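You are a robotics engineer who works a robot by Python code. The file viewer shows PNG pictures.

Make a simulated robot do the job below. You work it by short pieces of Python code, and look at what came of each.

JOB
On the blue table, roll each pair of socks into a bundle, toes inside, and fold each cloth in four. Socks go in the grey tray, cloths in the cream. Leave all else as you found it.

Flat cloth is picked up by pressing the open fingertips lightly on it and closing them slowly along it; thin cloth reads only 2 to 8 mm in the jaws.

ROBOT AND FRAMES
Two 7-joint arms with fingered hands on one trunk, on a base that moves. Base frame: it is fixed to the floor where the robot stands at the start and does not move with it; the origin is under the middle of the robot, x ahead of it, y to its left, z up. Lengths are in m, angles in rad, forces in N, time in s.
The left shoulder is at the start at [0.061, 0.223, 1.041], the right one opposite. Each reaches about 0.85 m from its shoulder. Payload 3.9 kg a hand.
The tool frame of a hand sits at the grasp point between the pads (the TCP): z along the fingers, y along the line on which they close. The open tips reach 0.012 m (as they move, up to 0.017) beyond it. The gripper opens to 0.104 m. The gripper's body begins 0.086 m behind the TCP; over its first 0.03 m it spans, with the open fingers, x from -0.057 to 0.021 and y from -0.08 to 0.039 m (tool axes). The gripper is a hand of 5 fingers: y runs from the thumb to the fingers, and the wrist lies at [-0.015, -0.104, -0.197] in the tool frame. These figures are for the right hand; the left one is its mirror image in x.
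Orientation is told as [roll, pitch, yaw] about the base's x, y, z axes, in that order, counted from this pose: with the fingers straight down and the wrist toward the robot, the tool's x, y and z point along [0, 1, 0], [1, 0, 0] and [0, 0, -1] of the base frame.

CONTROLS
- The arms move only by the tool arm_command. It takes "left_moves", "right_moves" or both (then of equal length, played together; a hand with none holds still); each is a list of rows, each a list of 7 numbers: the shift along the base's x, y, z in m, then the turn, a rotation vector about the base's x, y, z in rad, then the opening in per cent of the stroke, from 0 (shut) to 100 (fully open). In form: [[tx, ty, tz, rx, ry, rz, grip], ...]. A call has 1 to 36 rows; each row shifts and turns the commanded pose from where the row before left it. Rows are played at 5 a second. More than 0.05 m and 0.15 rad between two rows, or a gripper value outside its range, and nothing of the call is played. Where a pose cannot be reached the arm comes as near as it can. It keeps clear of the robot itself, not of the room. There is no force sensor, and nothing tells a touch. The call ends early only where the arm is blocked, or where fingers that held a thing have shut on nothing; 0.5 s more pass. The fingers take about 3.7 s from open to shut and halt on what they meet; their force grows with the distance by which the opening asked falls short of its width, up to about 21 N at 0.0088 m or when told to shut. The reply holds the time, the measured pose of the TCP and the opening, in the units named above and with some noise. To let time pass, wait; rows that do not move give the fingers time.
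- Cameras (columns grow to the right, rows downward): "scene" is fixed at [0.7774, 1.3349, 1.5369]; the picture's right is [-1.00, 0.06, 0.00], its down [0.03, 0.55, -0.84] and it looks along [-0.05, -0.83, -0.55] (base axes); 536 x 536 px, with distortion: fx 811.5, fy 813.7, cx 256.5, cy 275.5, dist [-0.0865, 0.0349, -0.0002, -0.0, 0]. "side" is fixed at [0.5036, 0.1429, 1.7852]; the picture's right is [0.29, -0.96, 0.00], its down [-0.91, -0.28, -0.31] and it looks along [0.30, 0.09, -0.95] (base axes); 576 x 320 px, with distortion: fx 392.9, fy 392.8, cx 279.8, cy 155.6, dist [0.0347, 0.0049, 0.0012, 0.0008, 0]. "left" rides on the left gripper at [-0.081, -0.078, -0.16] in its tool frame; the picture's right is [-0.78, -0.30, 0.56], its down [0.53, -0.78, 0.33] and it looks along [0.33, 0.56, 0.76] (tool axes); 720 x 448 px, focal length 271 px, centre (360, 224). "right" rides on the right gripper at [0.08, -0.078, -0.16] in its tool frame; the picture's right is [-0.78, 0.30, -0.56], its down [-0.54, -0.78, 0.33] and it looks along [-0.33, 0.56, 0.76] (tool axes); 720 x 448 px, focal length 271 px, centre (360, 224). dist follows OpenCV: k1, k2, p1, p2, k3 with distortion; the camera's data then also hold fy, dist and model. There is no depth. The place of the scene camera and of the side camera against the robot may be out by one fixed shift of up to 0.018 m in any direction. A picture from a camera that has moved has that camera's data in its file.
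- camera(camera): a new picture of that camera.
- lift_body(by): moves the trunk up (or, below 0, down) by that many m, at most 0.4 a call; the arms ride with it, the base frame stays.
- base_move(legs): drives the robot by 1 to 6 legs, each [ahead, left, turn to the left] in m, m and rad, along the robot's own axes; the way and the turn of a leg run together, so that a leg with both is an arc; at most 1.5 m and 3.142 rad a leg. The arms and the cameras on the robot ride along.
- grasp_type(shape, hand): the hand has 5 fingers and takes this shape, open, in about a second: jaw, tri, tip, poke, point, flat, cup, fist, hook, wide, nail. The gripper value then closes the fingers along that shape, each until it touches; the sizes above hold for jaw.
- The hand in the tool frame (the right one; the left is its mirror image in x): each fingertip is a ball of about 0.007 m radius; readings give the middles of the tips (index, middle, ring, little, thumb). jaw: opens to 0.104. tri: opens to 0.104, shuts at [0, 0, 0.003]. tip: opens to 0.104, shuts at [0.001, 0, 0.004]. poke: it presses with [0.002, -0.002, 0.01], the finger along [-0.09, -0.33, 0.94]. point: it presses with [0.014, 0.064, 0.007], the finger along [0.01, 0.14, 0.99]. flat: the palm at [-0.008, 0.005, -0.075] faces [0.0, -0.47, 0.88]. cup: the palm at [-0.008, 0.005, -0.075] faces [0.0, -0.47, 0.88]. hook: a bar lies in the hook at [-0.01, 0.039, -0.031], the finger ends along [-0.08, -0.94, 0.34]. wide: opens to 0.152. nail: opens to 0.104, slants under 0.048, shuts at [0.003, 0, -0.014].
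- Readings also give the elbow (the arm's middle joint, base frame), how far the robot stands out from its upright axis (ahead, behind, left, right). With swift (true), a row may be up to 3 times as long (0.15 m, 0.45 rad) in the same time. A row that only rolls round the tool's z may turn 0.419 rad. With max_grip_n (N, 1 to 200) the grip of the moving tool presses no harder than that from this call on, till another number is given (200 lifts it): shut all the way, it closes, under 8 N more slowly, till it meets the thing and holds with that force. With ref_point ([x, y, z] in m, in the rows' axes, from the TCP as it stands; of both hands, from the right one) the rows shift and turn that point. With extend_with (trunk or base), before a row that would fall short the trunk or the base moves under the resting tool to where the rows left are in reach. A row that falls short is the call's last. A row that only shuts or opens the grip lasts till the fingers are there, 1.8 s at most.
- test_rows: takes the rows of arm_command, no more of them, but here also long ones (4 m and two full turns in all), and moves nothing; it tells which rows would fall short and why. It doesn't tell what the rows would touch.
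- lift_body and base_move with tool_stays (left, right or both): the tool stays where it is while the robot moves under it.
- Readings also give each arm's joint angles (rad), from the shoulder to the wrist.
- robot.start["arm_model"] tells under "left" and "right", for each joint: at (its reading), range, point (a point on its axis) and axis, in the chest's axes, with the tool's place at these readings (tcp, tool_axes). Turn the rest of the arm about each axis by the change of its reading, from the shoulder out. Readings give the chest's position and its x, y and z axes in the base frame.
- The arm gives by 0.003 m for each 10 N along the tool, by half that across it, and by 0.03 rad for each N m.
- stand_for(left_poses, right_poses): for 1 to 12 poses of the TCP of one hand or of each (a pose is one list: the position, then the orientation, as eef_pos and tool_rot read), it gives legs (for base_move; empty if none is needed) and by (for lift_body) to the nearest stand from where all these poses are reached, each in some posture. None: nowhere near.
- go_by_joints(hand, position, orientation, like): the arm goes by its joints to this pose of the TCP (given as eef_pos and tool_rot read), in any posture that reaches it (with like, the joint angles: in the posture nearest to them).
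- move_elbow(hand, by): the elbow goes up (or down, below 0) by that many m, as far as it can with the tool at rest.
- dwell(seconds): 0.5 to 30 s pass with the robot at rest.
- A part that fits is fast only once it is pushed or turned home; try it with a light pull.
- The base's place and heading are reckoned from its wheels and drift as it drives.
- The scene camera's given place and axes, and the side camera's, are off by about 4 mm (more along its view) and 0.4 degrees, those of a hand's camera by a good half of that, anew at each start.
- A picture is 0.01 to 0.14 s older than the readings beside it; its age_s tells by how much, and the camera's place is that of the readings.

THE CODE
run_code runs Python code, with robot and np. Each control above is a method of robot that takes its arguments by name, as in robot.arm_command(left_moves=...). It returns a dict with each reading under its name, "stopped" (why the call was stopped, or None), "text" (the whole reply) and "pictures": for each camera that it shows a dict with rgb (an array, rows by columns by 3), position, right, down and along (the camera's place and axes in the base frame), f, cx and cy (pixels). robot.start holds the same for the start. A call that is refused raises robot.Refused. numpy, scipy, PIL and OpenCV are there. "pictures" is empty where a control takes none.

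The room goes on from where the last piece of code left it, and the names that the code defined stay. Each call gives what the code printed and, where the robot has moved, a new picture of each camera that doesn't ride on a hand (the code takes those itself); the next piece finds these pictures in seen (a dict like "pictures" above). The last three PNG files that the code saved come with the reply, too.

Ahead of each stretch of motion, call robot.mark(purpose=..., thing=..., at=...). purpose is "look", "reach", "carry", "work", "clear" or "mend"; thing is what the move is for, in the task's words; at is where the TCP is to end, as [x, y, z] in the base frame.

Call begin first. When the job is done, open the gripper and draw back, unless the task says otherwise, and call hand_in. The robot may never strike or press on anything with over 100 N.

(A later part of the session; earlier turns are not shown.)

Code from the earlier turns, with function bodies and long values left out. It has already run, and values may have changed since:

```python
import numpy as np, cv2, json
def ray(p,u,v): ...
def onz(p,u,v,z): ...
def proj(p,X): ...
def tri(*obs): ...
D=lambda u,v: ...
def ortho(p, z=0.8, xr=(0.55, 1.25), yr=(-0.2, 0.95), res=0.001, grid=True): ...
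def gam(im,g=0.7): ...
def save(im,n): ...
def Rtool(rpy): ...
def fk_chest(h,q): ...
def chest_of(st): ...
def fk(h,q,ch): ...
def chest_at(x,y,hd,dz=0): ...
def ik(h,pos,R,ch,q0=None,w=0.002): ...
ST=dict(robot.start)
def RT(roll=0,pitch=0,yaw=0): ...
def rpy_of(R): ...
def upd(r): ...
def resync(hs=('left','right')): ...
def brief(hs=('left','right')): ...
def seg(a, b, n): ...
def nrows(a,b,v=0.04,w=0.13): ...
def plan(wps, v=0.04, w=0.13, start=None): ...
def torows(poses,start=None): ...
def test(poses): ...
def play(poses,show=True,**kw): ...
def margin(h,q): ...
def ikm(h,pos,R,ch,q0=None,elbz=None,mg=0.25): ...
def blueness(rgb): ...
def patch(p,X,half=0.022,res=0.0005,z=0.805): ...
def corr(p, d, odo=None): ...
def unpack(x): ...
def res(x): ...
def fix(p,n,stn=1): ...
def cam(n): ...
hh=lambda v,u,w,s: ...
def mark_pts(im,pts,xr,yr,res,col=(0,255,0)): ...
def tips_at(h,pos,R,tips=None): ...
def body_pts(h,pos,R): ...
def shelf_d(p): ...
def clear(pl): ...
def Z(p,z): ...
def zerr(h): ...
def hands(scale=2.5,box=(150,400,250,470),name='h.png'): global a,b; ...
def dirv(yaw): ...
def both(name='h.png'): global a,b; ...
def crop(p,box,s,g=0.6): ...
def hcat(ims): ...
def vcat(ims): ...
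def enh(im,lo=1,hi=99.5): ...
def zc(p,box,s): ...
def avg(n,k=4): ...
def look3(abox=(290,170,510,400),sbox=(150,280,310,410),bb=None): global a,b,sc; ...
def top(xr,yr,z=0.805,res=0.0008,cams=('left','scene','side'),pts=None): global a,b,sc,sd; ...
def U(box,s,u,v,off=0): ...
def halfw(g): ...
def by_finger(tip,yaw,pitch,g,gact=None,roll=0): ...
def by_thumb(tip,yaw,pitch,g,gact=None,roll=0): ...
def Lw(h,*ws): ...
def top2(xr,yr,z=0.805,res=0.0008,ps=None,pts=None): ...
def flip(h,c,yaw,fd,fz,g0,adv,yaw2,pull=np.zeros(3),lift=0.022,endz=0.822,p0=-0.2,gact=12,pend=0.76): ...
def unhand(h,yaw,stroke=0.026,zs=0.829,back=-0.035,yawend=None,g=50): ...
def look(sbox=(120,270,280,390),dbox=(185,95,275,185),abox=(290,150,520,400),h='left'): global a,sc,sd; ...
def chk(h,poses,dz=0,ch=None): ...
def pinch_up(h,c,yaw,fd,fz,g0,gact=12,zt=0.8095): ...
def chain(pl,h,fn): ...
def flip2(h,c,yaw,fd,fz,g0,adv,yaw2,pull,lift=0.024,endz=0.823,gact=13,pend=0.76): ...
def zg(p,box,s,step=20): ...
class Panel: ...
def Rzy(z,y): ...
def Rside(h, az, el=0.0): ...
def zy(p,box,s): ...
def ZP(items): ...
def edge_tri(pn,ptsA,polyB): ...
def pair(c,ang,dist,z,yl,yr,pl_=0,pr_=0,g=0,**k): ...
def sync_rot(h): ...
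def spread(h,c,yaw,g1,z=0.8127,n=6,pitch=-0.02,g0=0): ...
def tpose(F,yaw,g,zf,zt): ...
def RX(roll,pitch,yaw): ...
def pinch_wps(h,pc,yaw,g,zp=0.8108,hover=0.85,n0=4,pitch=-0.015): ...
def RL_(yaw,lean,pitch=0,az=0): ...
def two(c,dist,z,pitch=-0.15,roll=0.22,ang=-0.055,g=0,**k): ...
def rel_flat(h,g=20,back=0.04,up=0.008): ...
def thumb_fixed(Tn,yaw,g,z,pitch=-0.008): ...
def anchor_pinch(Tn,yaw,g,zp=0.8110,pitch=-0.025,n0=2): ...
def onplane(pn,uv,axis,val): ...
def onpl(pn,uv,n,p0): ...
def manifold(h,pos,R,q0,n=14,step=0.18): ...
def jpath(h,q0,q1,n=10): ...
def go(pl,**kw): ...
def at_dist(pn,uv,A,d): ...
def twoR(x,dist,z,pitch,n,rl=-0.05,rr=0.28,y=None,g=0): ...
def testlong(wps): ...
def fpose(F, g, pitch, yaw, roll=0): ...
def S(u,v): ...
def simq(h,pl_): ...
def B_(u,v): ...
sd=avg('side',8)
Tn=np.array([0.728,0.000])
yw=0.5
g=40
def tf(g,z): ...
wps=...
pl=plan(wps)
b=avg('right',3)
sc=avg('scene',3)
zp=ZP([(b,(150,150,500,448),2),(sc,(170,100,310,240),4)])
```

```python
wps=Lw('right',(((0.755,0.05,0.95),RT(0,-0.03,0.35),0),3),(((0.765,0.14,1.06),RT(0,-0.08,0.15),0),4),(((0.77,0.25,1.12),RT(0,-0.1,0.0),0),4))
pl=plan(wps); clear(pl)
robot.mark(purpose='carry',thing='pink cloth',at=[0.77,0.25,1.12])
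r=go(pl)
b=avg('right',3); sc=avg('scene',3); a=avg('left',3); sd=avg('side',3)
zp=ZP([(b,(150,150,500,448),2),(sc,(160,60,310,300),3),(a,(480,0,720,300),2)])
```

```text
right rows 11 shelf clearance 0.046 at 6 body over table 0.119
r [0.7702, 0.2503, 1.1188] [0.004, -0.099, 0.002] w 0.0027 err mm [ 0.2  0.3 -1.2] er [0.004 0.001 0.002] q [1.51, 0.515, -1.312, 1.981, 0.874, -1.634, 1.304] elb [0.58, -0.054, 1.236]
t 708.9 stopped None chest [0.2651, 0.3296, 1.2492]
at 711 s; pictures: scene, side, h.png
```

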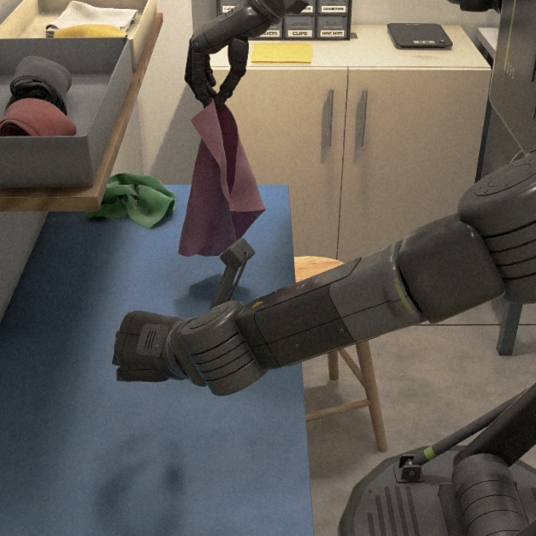

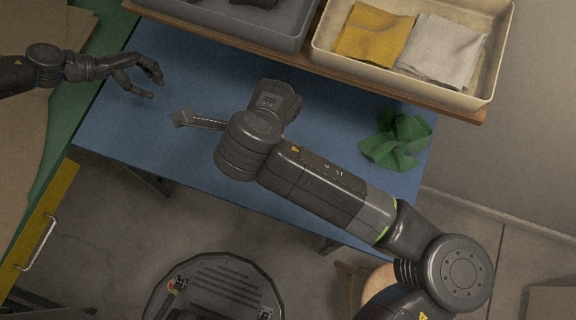

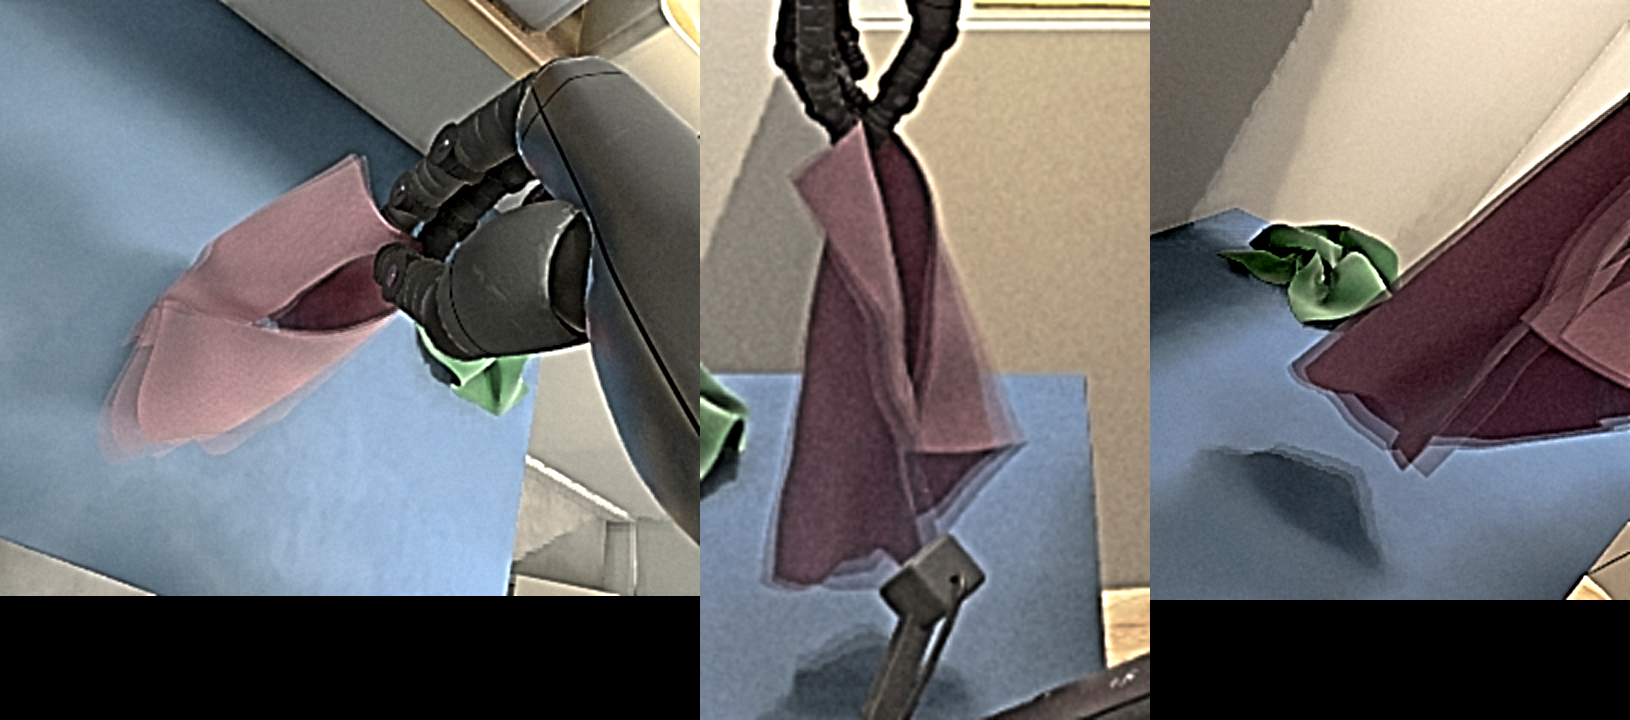

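```python
b=avg('right',3); sc=avg('scene',3); a=avg('left',3); sd=avg('side',3)
zp=ZP([(b,(180,180,420,400),3),(sc,(165,80,285,280),4),(a,(530,10,720,260),3)])
```

```text
at 714 s; pictures: h.png
```

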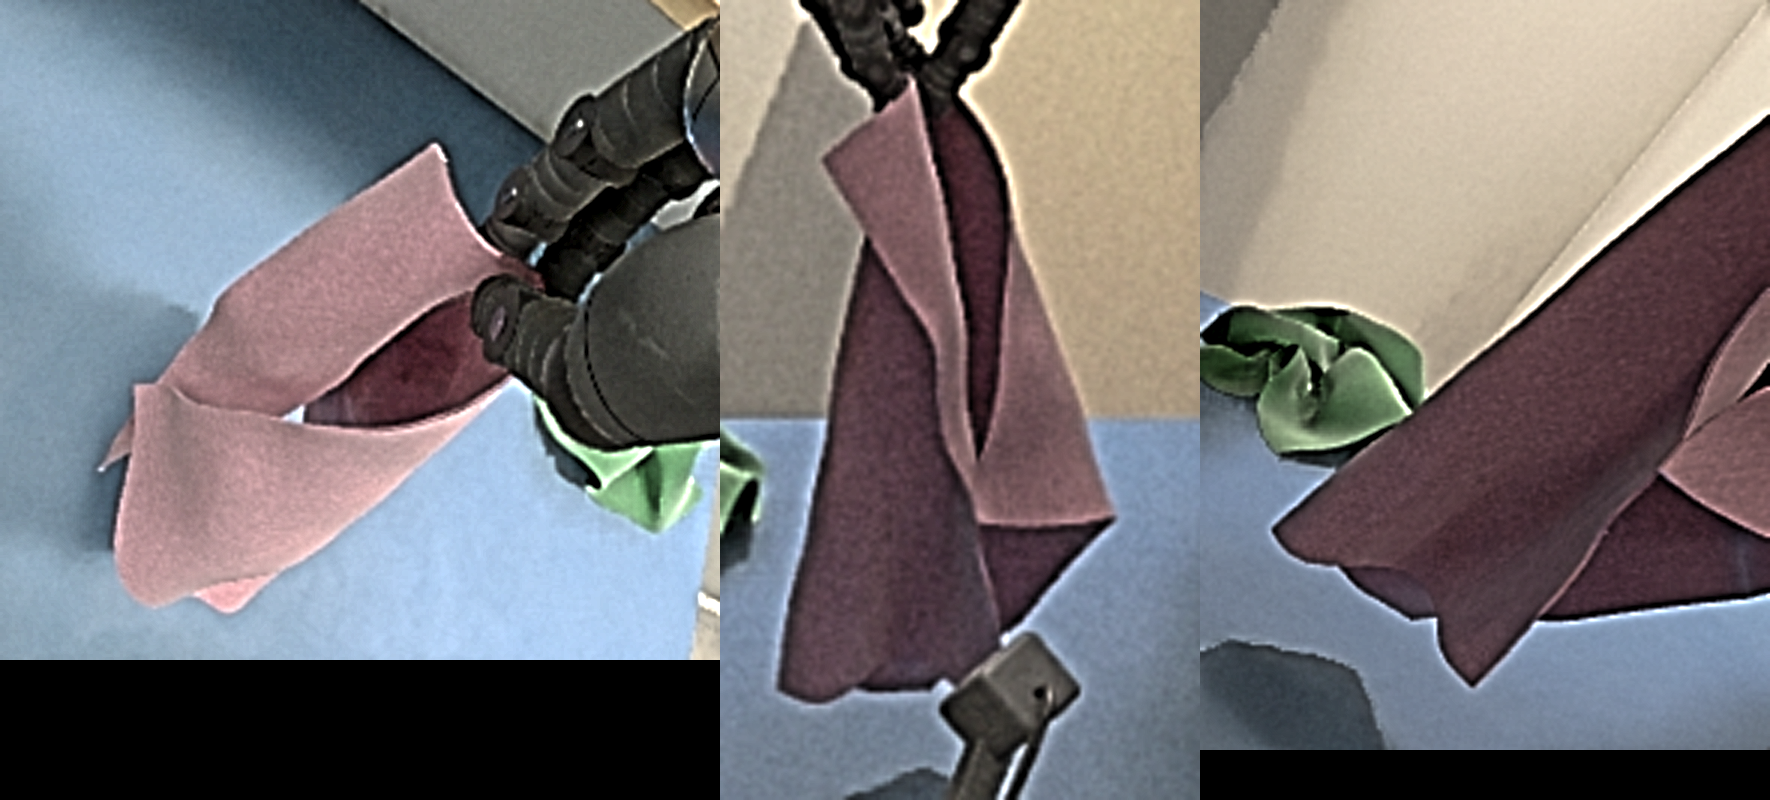

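```python
A=zp.tri((437,143),(822,160)); print('A',A)
print('B',zp.tri((135,385),(978,523),(1660,470)))
print('D',zp.tri((98,468),(1473,686)))
print('bend',zp.tri((218,300),(932,340)))
edge_tri(zp,[(448,175),(465,205),(485,238)],[(822,160),(870,125),(900,100),(913,80)])
edge_tri(zp,[(400,168),(350,198),(300,232),(250,270)],[(822,160),(865,235),(905,295),(932,340)])
```

```text
A (array([0.8056, 0.2787, 1.1029]), [0.0004, 0.0004])
B (array([0.7542, 0.3001, 0.9711]), [0.0005, 0.0006, 0.0008])
D (array([0.7429, 0.2866, 0.8798]), [0.0005, 0.0005])
bend (array([0.7671, 0.2993, 1.0421]), [0.0022, 0.0022])
(448, 175) [848. 141.] (array([0.7962, 0.2737, 1.1073]), [0.0, 0.0])
(465, 205) [868. 126.] (array([0.7892, 0.2675, 1.1101]), [0.0, 0.0])
(485, 238) [889. 109.] (array([0.7819, 0.2609, 1.1135]), [0.0, 0.0])
(400, 168) [838. 188.] (array([0.7999, 0.2821, 1.0933]), [0.0002, 0.0002])
(350, 198) [863. 232.] (array([0.7919, 0.2877, 1.0794]), [0.0001, 0.0001])
(300, 232) [890. 272.] (array([0.7829, 0.2928, 1.0661]), [0.0001, 0.0001])
(250, 270) [920. 319.] (array([0.7733, 0.2973, 1.0502]), [0.0001, 0.0001])
at 714 s; pictures: none, as the robot has not moved
```

```python
edge_tri(zp,[(1610,520),(1575,568),(1540,615)],[(975,500),(990,580),(1003,640),(1008,690)])
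print()
edge_tri(zp,[(1440,650),(1437,622),(1400,590),(1340,565),(1300,555),(1275,530)],[(1000,740),(960,700),(935,678),(890,660),(860,685),(820,700),(780,688)])
zq=ZP([(b,(200,290,270,390),7),(a,(580,160,700,250),7)])
```

```text
(1610, 520) [980. 527.] (array([0.7516, 0.1907, 0.9089]), [0.0, 0.0])
(1575, 568) [991. 585.] (array([0.7487, 0.2412, 0.9108]), [0.0, 0.0])
(1540, 615) [1001.  632.] (array([0.7452, 0.2515, 0.8955]), [0.0, 0.0])

(1440, 650) [982. 722.] (array([0.7603, 0.6453, 1.1025]), [0.0, 0.0])
(1437, 622) [982. 722.] (array([0.7601, 0.6374, 1.0975]), [0.0, 0.0])
(1400, 590) [982. 722.] (array([0.7601, 0.6346, 1.0958]), [0.0, 0.0])
(1340, 565) [982. 722.] (array([0.76  , 0.6331, 1.0949]), [0.0001, 0.0001])
(1300, 555) [802. 694.] (array([0.8258, 0.2066, 0.8425]), [0.0, 0.0])
(1275, 530) [830. 696.] (array([0.8077, 0.3825, 0.9494]), [0.0, 0.0])
at 714 s; pictures: h.png
```

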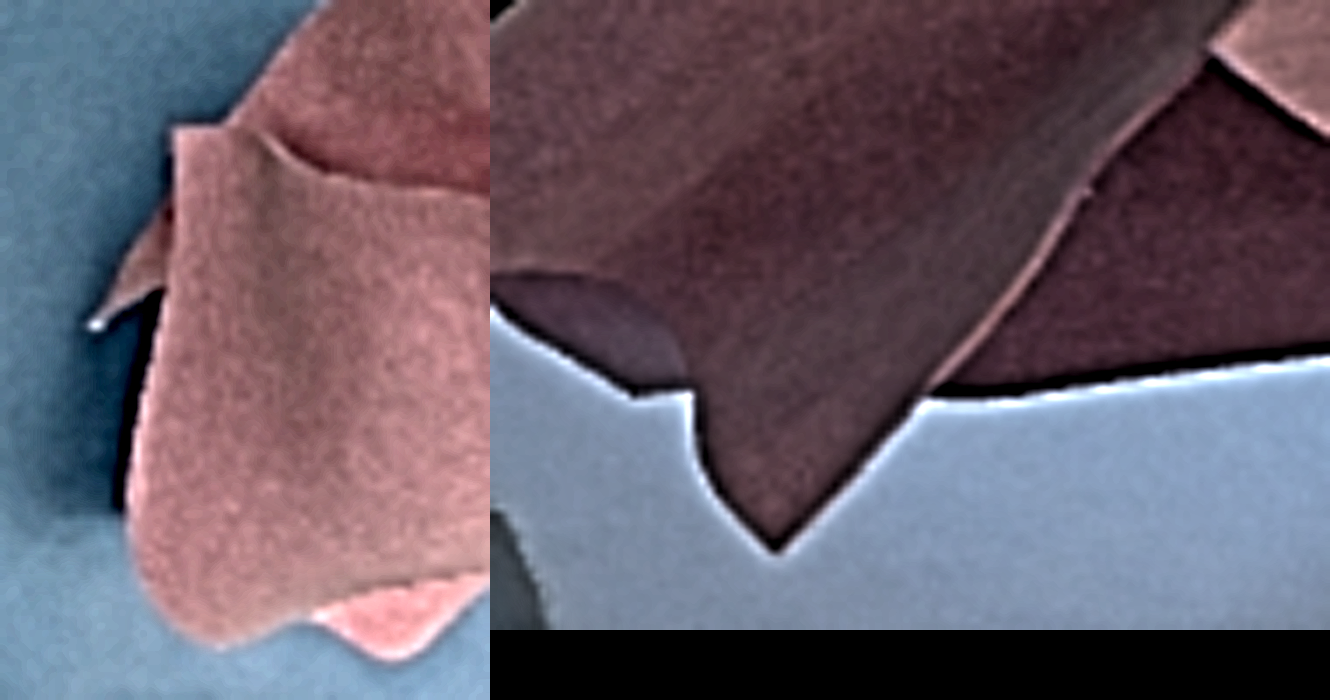

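```python
print(zq.tri((95,327),(775,553)))
edge_tri(zq,[(115,315),(135,303),(158,291)],[(775,553),(710,475),(693,420),(680,345),(640,300)])
edge_tri(zq,[(110,290),(125,260),(145,230),(165,205)],[(775,553),(925,400),(1020,290),(1080,200)])
```

```text
(array([0.7429, 0.2852, 0.8785]), [0.0005, 0.0005])
(115, 315) [764. 540.] (array([0.7454, 0.2834, 0.8784]), [0.0001, 0.0001])
(135, 303) [751. 524.] (array([0.7482, 0.2814, 0.8784]), [0.0, 0.0])
(158, 291) [734. 504.] (array([0.7514, 0.279 , 0.8783]), [0.0001, 0.0001])
(110, 290) [856. 470.] (array([0.7449, 0.2885, 0.8985]), [0.0, 0.0])
(125, 260) [937. 386.] (array([0.7465, 0.2909, 0.9162]), [0.0, 0.0])
(145, 230) [1012.  299.] (array([0.7485, 0.2923, 0.9319]), [0.0, 0.0])
(165, 205) [1055.  238.] (array([0.7507, 0.2927, 0.9416]), [0.0001, 0.0001])
at 714 s; pictures: none, as the robot has not moved
```

```python
RL=RT(-1.3,0,0.15)
wps=[{'left':((0.765,0.365,0.93),RL,24),'right':((0.77,0.25,1.15),RT(0,-0.1,-0.75),0),'n':9}]
pl=plan(wps); clear(pl); ch=chest_of(ST)
print(simq('left',pl['left'])[-1],simq('right',pl['right'])[-1])
robot.mark(purpose='reach',thing='pink cloth corner',at=[0.765,0.365,0.93])
r=go(pl)
b=avg('right',2); sc=avg('scene',2); a=avg('left',2)
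b=avg('right',3); sc=avg('scene',3); a=avg('left',3)
both()
```

```text
left rows 9 shelf clearance 0.113 at 0 body over table 0.093
right rows 9 shelf clearance 0.052 at 0 body over table 0.347
[ 0.35  0.74 -0.88  1.79  0.13 -0.13  2.02] [ 2.03  0.22 -1.83  1.71  1.35 -1.76  2.09]
l [0.764, 0.3677, 0.9302] [-1.298, -0.002, 0.145] w 0.0238 err mm [-1.   2.7  0.2] er [ 0.002 -0.002 -0.005] q [0.335, 0.738, -0.857, 1.796, 0.25, -0.126, 1.89] elb [0.418, 0.754, 1.016]
r [0.7701, 0.2502, 1.149] [-0.002, -0.101, -0.745] w 0.0027 err mm [ 0.1  0.2 -1. ] er [-0.002  0.001  0.005] q [1.895, 0.248, -1.677, 1.716, 1.227, -1.892, 2.053] elb [0.596, 0.028, 1.35]
t 716.3 stopped None chest [0.2642, 0.3294, 1.2501]
at 718 s; pictures: scene, side, h.png
```

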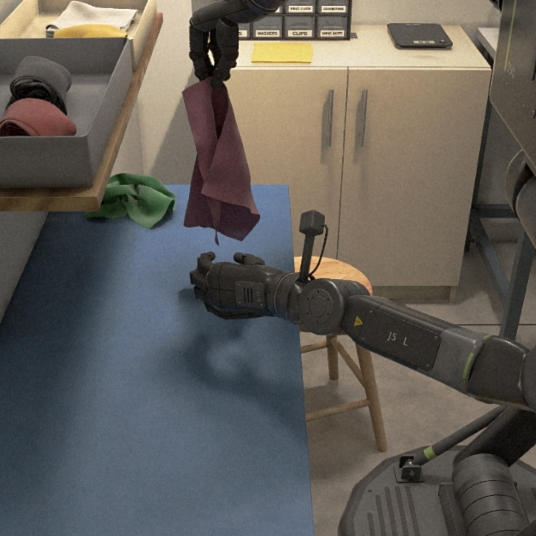

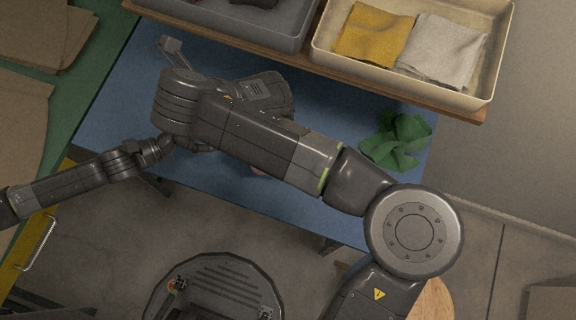

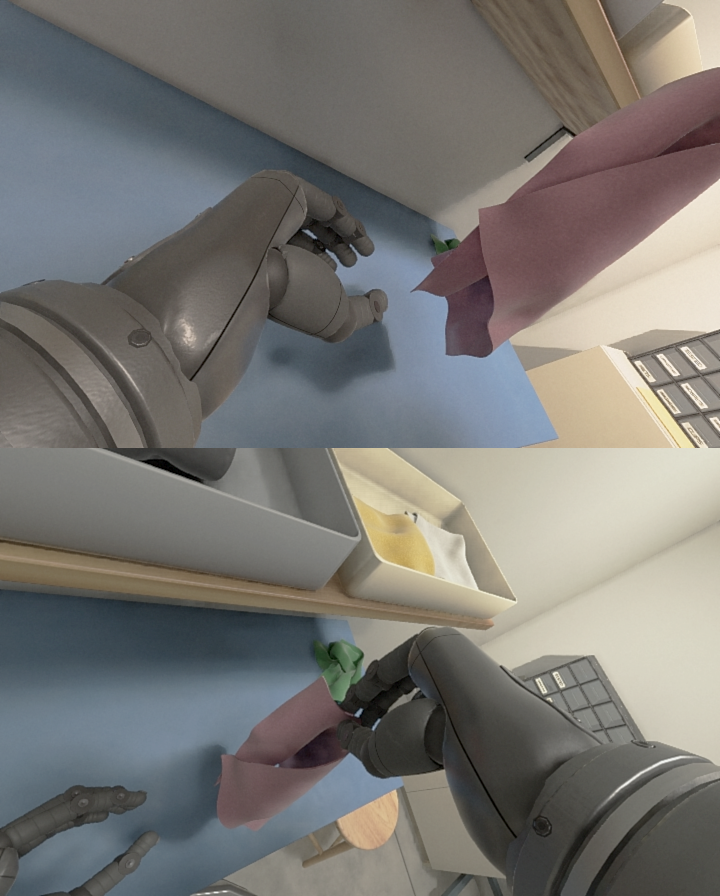

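```python
b=avg('right',3); sc=avg('scene',3); a=avg('left',3)
zp=ZP([(a,(400,190,530,330),5),(sc,(180,170,265,255),7),(b,(200,295,260,385),7)])
```

```text
at 718 s; pictures: h.png
```

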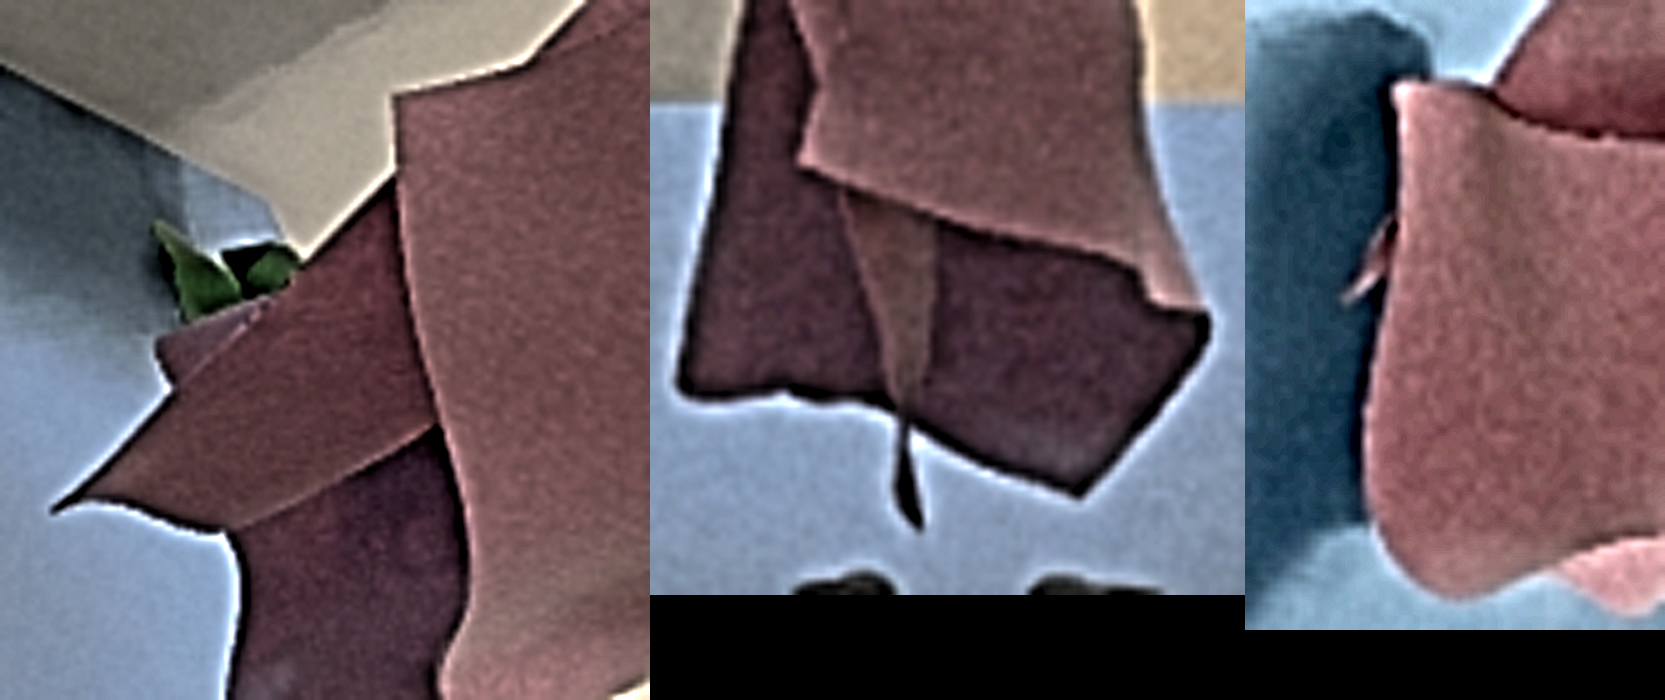

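```python
print('D',zp.tri((52,513),(921,530),(1345,300)))
print('B',zp.tri((394,96),(800,165),(1393,85)))
edge_tri(zp,[(100,465),(170,393),(250,315),(330,240)],[(921,530),(915,480),(903,425),(880,340),(860,260),(840,195)])
edge_tri(zp,[(100,497),(150,512),(200,530),(228,530)],[(921,530),(897,490),(900,440),(912,415)])
```

```text
D (array([0.7713, 0.2934, 0.9085]), [0.0005, 0.0005, 0.0002])
B (array([0.7937, 0.3006, 1.0009]), [0.001, 0.001, 0.0001])
(100, 465) [913. 471.] (array([0.7727, 0.2953, 0.9238]), [0.0, 0.0])
(170, 393) [895. 397.] (array([0.776 , 0.2963, 0.9427]), [0.0002, 0.0002])
(250, 315) [873. 313.] (array([0.78  , 0.2949, 0.9618]), [0.0, 0.0])
(330, 240) [852. 236.] (array([0.7838, 0.2931, 0.9792]), [0.0, 0.0])
(100, 497) [897. 486.] (array([0.7762, 0.2788, 0.9104]), [0.0, 0.0])
(150, 512) [899. 452.] (array([0.7756, 0.2635, 0.9099]), [0.0001, 0.0001])
(200, 530) [911. 417.] (array([0.7729, 0.2508, 0.9113]), [0.0, 0.0])
(228, 530) [912. 415.] (array([0.7726, 0.2459, 0.9117]), [0.0024, 0.0024])
at 718 s; pictures: none, as the robot has not moved
```

```python
RL=RT(-1.3,0,0.05); pg=np.array([0.775,0.2825,0.924])
wps=Lw('left',(((0.774,0.32,0.928),RL,24),2),((pg,RL,24),3),((pg,RL,0),6),((pg,RL,0),1))
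pl=plan(wps)
robot.mark(purpose='reach',thing='pink cloth corner',at=list(pg))
r=go(pl)
b=avg('right',2); sc=avg('scene',2); a=avg('left',2)
zp=ZP([(a,(320,180,520,380),4),(sc,(175,170,275,290),6)])
```

```text
l [0.7732, 0.2845, 0.9241] [-1.302, 0.0, 0.045] w 0.0057 err mm [-1.8  2.   0.1] er [-0.002 -0.    -0.005] q [0.503, 0.567, -1.021, 1.658, 0.286, -0.138, 1.843] elb [0.466, 0.704, 1.005]
t 722.0 stopped None chest [0.2646, 0.3289, 1.2502]
at 722 s; pictures: scene, side, h.png
```

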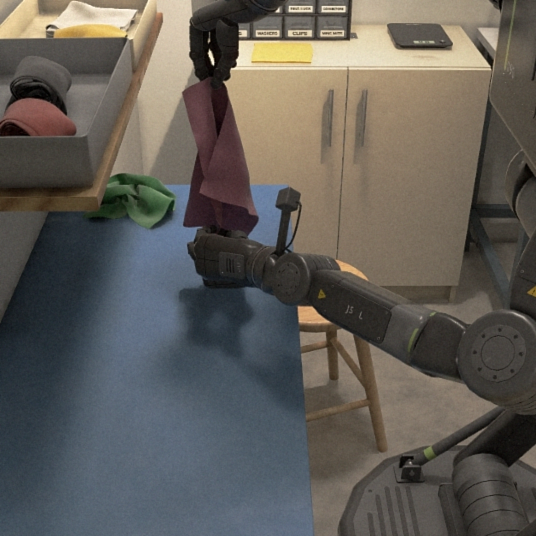

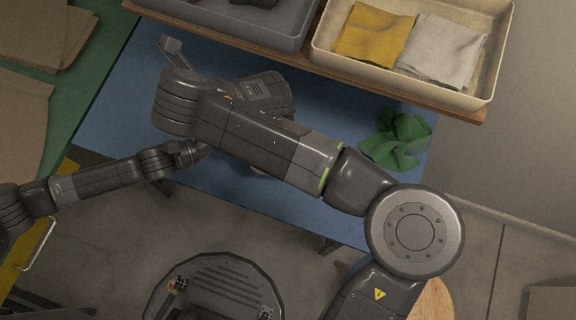

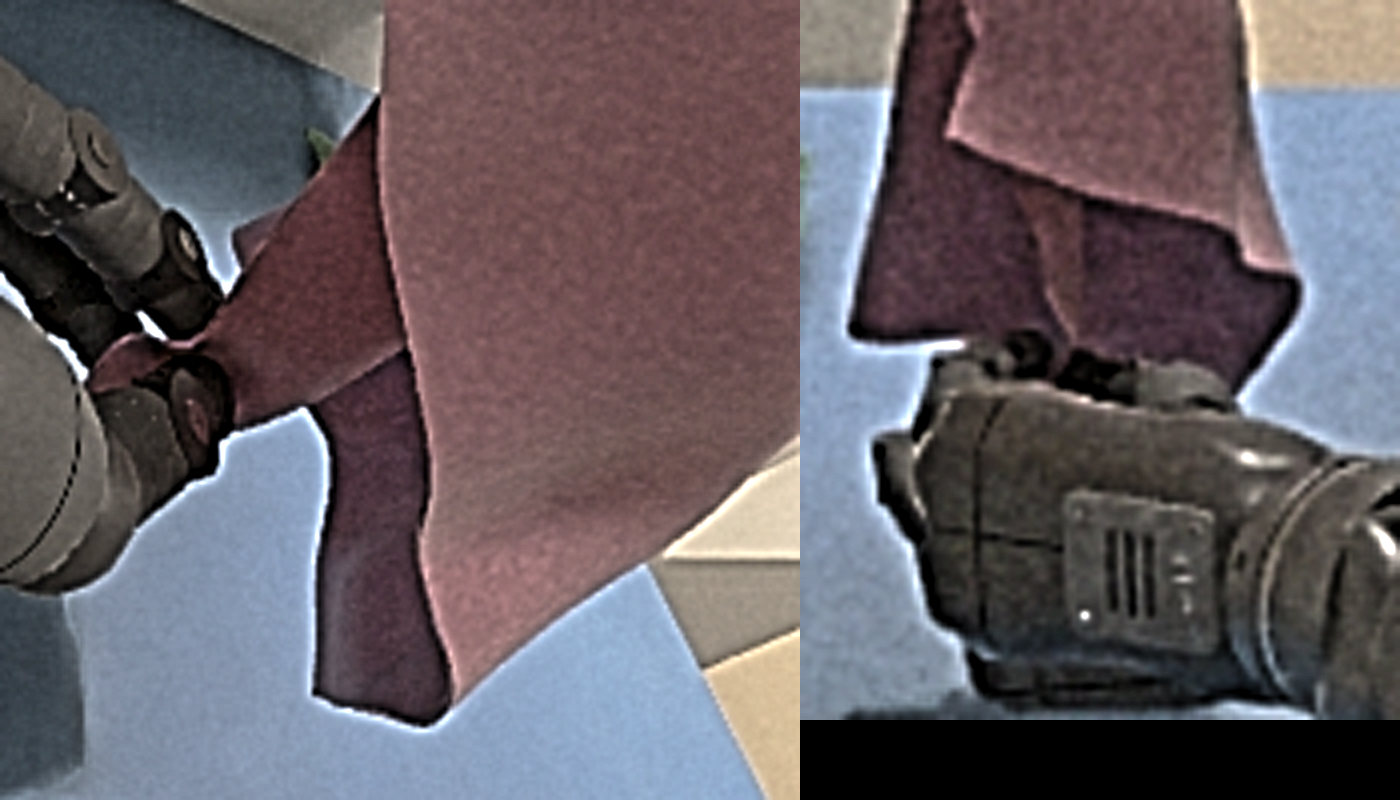

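```python
wps=[{'left':((0.772,0.37,1.02),RT(-0.9,-0.03,0.02),0),'right':((0.77,0.245,1.125),RT(0.15,-0.1,-0.4),0),'n':5},
     {'left':((0.77,0.405,1.14),RT(-0.3,-0.1,0.0),0),'right':((0.77,0.24,1.06),RT(0.6,-0.08,-0.05),0),'n':6},
     {'left':((0.77,0.39,1.19),RT(-0.1,-0.1,0.0),0),'right':((0.77,0.245,1.04),RT(0.8,-0.05,0.0),14),'n':4},
     {'left':((0.77,0.37,1.20),RT(0.0,-0.1,0.0),0),'right':((0.77,0.19,1.02),RT(1.15,0,0.0),24),'n':4}]
pl=plan(wps); clear(pl); ch=chest_of(ST)
print(simq('left',pl['left'])[-1],simq('right',pl['right'])[-1])
print([round(float(np.linalg.norm(l[0]-r_[0])),3) for l,r_ in zip(pl['left'],pl['right'])])
robot.mark(purpose='work',thing='pink cloth',at=[0.77,0.37,1.20])
r=go(pl)
b=avg('right',3); sc=avg('scene',3); a=avg('left',3)
b=avg('right',2); sc=avg('scene',2); a=avg('left',2)
both()
```

```text
left rows 19 shelf clearance 0.058 at 7 body over table 0.111
right rows 19 shelf clearance 0.051 at 10 body over table 0.192
[ 1.74  0.5  -1.32  1.92  1.07 -1.72  1.36] [ 1.48  1.02 -1.98  1.82  0.83  0.15  1.83]
[0.208, 0.191, 0.177, 0.167, 0.163, 0.151, 0.145, 0.146, 0.153, 0.166, 0.183, 0.187, 0.193, 0.2, 0.209, 0.22, 0.232, 0.243, 0.255]
l [0.7693, 0.3717, 1.2003] [0.0, -0.101, -0.005] w 0.0035 err mm [-0.7  1.7  0.3] er [-0.    -0.001 -0.005] q [1.806, 0.522, -1.391, 1.932, 1.119, -1.669, 1.384] elb [0.605, 0.682, 1.321]
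r [0.7708, 0.1903, 1.0194] [1.148, -0.002, -0.002] w 0.0243 err mm [ 0.8  0.3 -0.6] er [-0.002 -0.002 -0.002] q [1.522, 1.014, -2.037, 1.824, 1.009, 0.164, 1.67] elb [0.467, -0.174, 1.232]
t 727.4 stopped None chest [0.2646, 0.3271, 1.2498]
at 730 s; pictures: scene, side, h.png
```

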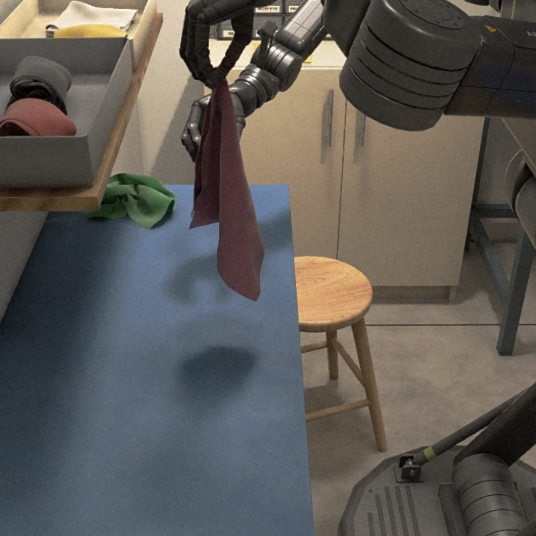

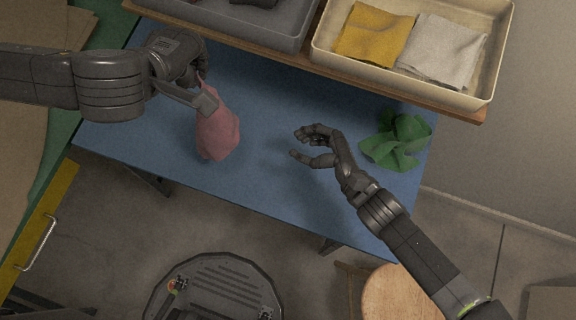

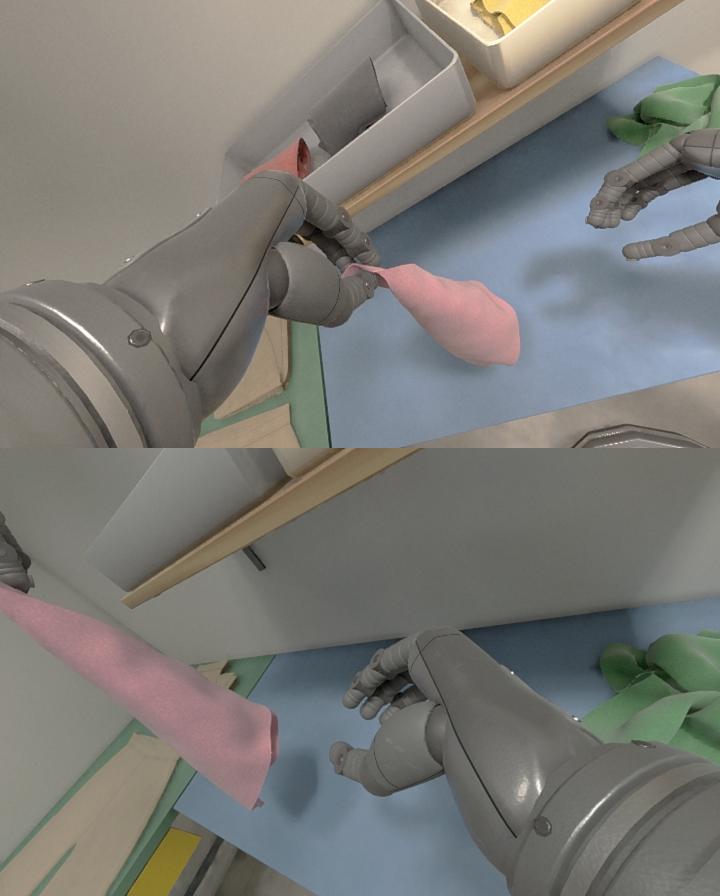

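```python
b=avg('right',4); sc=avg('scene',4); a=avg('left',4); sd=avg('side',4)
zp=ZP([(b,(100,180,300,380),3),(sc,(175,60,280,310),3),(a,(360,240,540,380),3),(sd,(180,70,255,170),5)])
```

```text
at 730 s; pictures: h.png
```

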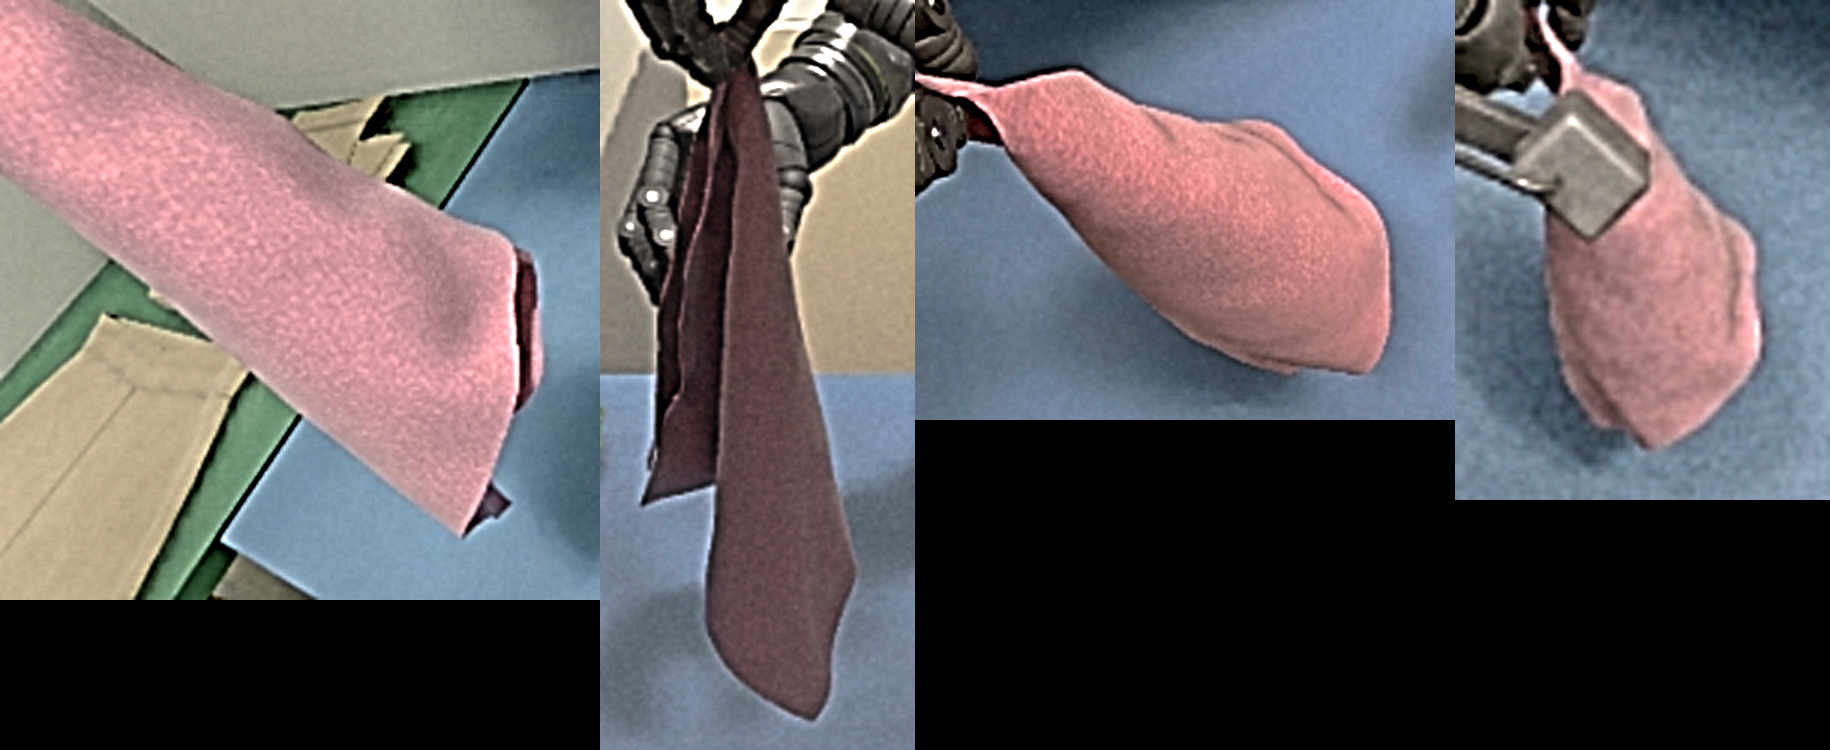

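```python
pL=np.array([0.7693,0.3717,1.2003])
for uv in [(640,503),(648,468),(718,485),(815,720),(857,575)]:
    print(uv,[np.round(zp.z(uv,z),3) for z in (0.965,0.975,0.985)])
print(zp.tri((465,535),(857,575),(1375,372),(1655,448)))
print(zp.tri((515,240),(1270,122),(1750,235)))
print(zp.tri((510,503),(815,720)))
save(zy(sc,(180,130,240,240),9),'g.png')
```

```text
(640, 503) [array([0.813, 0.337, 0.965]), array([0.813, 0.354, 0.975]), array([0.812, 0.372, 0.985])]
(648, 468) [array([0.81 , 0.303, 0.965]), array([0.809, 0.321, 0.975]), array([0.809, 0.339, 0.985])]
(718, 485) [array([0.777, 0.322, 0.965]), array([0.776, 0.339, 0.975]), array([0.776, 0.357, 0.985])]
(815, 720) [array([0.739, 0.519, 0.965]), array([0.74 , 0.533, 0.975]), array([0.74 , 0.547, 0.985])]
(857, 575) [array([0.715, 0.407, 0.965]), array([0.716, 0.423, 0.975]), array([0.717, 0.439, 0.985])]
(array([0.7122, 0.3511, 0.9335]), [0.003, 0.0023, 0.0023, 0.0017])
(array([0.8006, 0.3278, 0.9959]), [0.0013, 0.0011, 0.0003])
(array([0.7343, 0.4003, 0.8823]), [0.0001, 0.0001])
at 730 s; pictures: g.png
```

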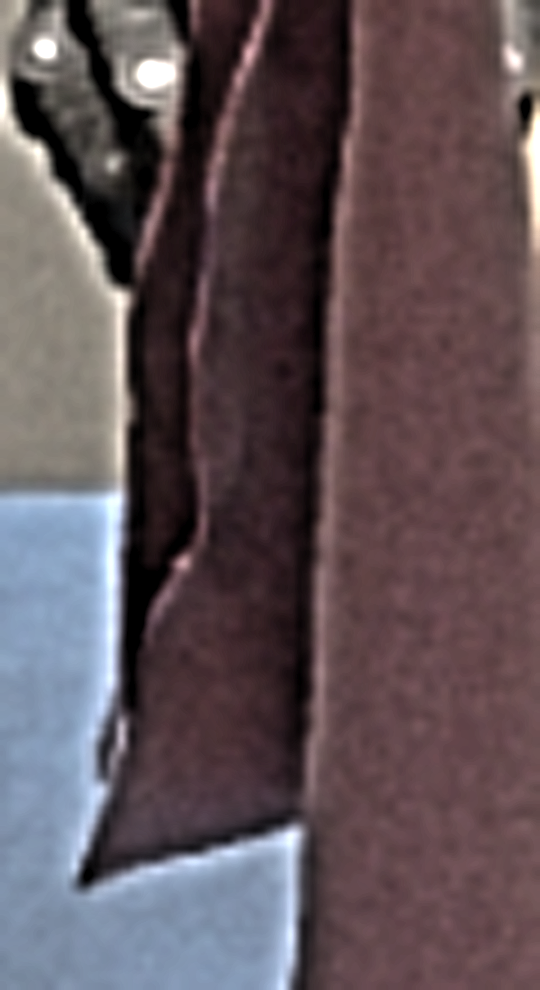

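```python
ch=chest_of(ST)
for roll,yaw in [(0.7,-2.0),(0.5,-2.1),(0.9,-1.9),(0.7,-1.7)]:
    wps=[{'left':((0.77,0.36,1.20),RT(roll*0.5,-0.1,yaw*0.5),0),'n':6},{'left':((0.77,0.35,1.20),RT(roll,-0.05,yaw),0),'n':6}]
    pl=plan(wps); clear(pl)
    print(roll,yaw,simq('left',pl['left'])[-1],robot.test_rows(**torows(pl))['text'][:200])
```

```text
left rows 16 shelf clearance 0.072 at 0 body over table 0.418
0.7 -2.0 [ 1.54  0.76 -1.18  1.84  1.83 -0.99 -1.12] every row is in reach
left fingertips at the last pose, as now bent (base frame): [[0.763, 0.347, 1.193], [0.776, 0.342, 1.205], [0.787, 0.341, 1.218], [0.79, 0.339, 1.237], [0.772, 0.356, 1.199]]
left rows 18 shelf clearance 0.071 at 1 body over table 0.422
0.5 -2.1 [ 1.52  0.63 -1.1   1.61  1.96 -1.28 -1.21] every row is in reach
left fingertips at the last pose, as now bent (base frame): [[0.762, 0.348, 1.194], [0.775, 0.341, 1.203], [0.789, 0.338, 1.214], [0.795, 0.333, 1.231], [0.772, 0.356, 1.199]]
left rows 16 shelf clearance 0.072 at 0 body over table 0.407
0.9 -1.9 [ 1.64  0.87 -1.39  2.03  1.56 -0.68 -0.91] every row is in reach
left fingertips at the last pose, as now bent (base frame): [[0.765, 0.346, 1.192], [0.775, 0.343, 1.207], [0.785, 0.345, 1.222], [0.784, 0.344, 1.241], [0.771, 0.357, 1.199]]
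left rows 14 shelf clearance 0.072 at 0 body over table 0.418
0.7 -1.7 [ 1.68  0.78 -1.35  1.98  1.48 -0.89 -0.58] every row is in reach
left fingertips at the last pose, as now bent (base frame): [[0.765, 0.346, 1.193], [0.778, 0.344, 1.205], [0.79, 0.348, 1.218], [0.793, 0.346, 1.237], [0.77, 0.357, 1.199]]
at 730 s; pictures: scene, side
```

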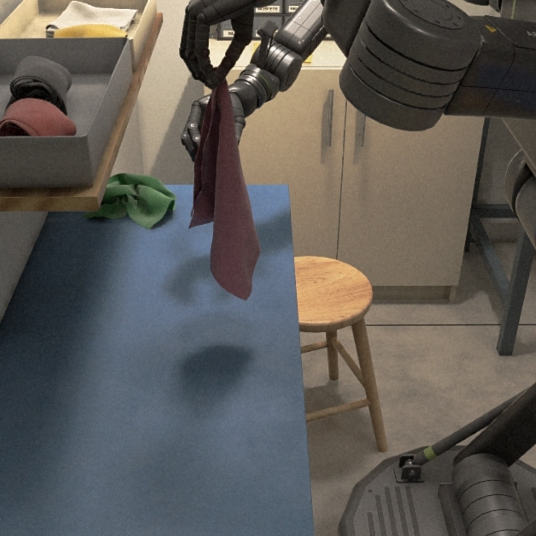

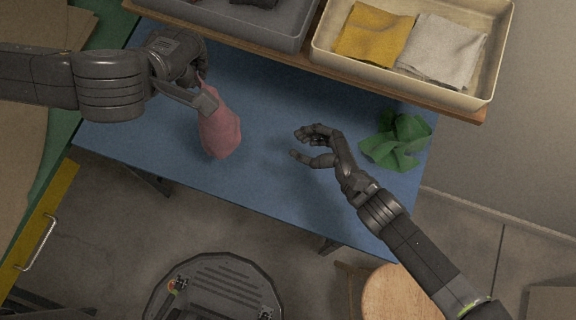

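```python
wps=[{'left':((0.77,0.36,1.20),RT(0.35,-0.1,-1.0),0),'n':6},{'left':((0.77,0.35,1.20),RT(0.7,-0.05,-2.0),0),'n':6}]
pl=plan(wps)
robot.mark(purpose='work',thing='pink cloth',at=[0.77,0.35,1.20])
r=go(pl)
for i in range(6): cam('right')
b=avg('right',2); sc=avg('scene',2); a=avg('left',2); sd=avg('side',2)
both()
```

```text
l [0.7694, 0.352, 1.2002] [0.698, -0.052, -2.009] w 0.0035 err mm [-0.6  2.   0.2] er [-0.001  0.003 -0.009] q [1.56, 0.773, -1.215, 1.841, 1.852, -0.972, -1.133] elb [0.571, 0.752, 1.255]
t 734.0 stopped None chest [0.2647, 0.3276, 1.2511]
at 737 s; pictures: scene, side, h.png
```

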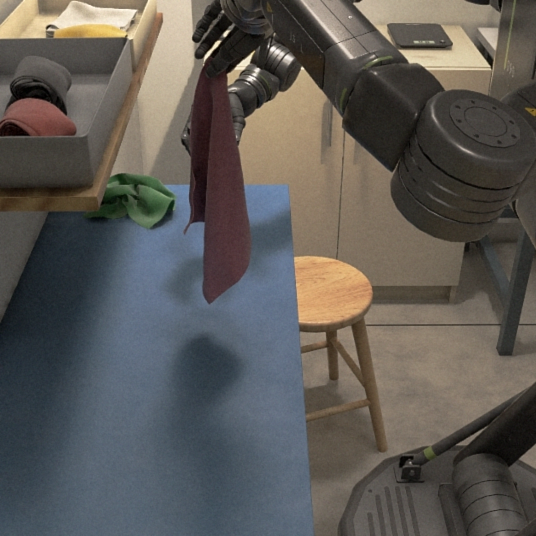

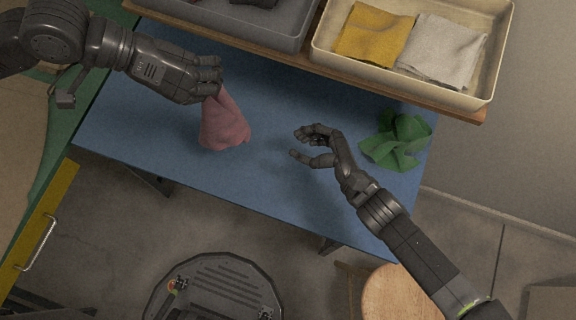

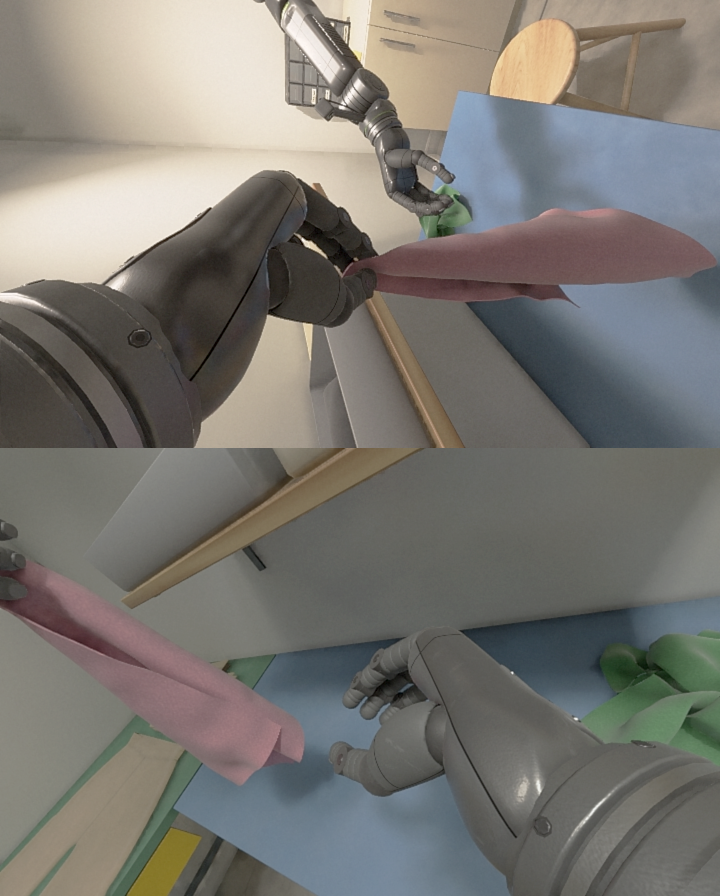

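```python
b=avg('right',4); sc=avg('scene',4); a=avg('left',4); sd=avg('side',4)
zp=ZP([(b,(130,190,320,350),4),(sc,(175,130,265,310),4),(sd,(188,80,260,160),7)])
save(zy(a,(340,190,720,330),4),'g.png')
save(zy(b,(0,90,320,350),4),'l.png')
```

```text
at 738 s; pictures: h.png, g.png, l.png
```

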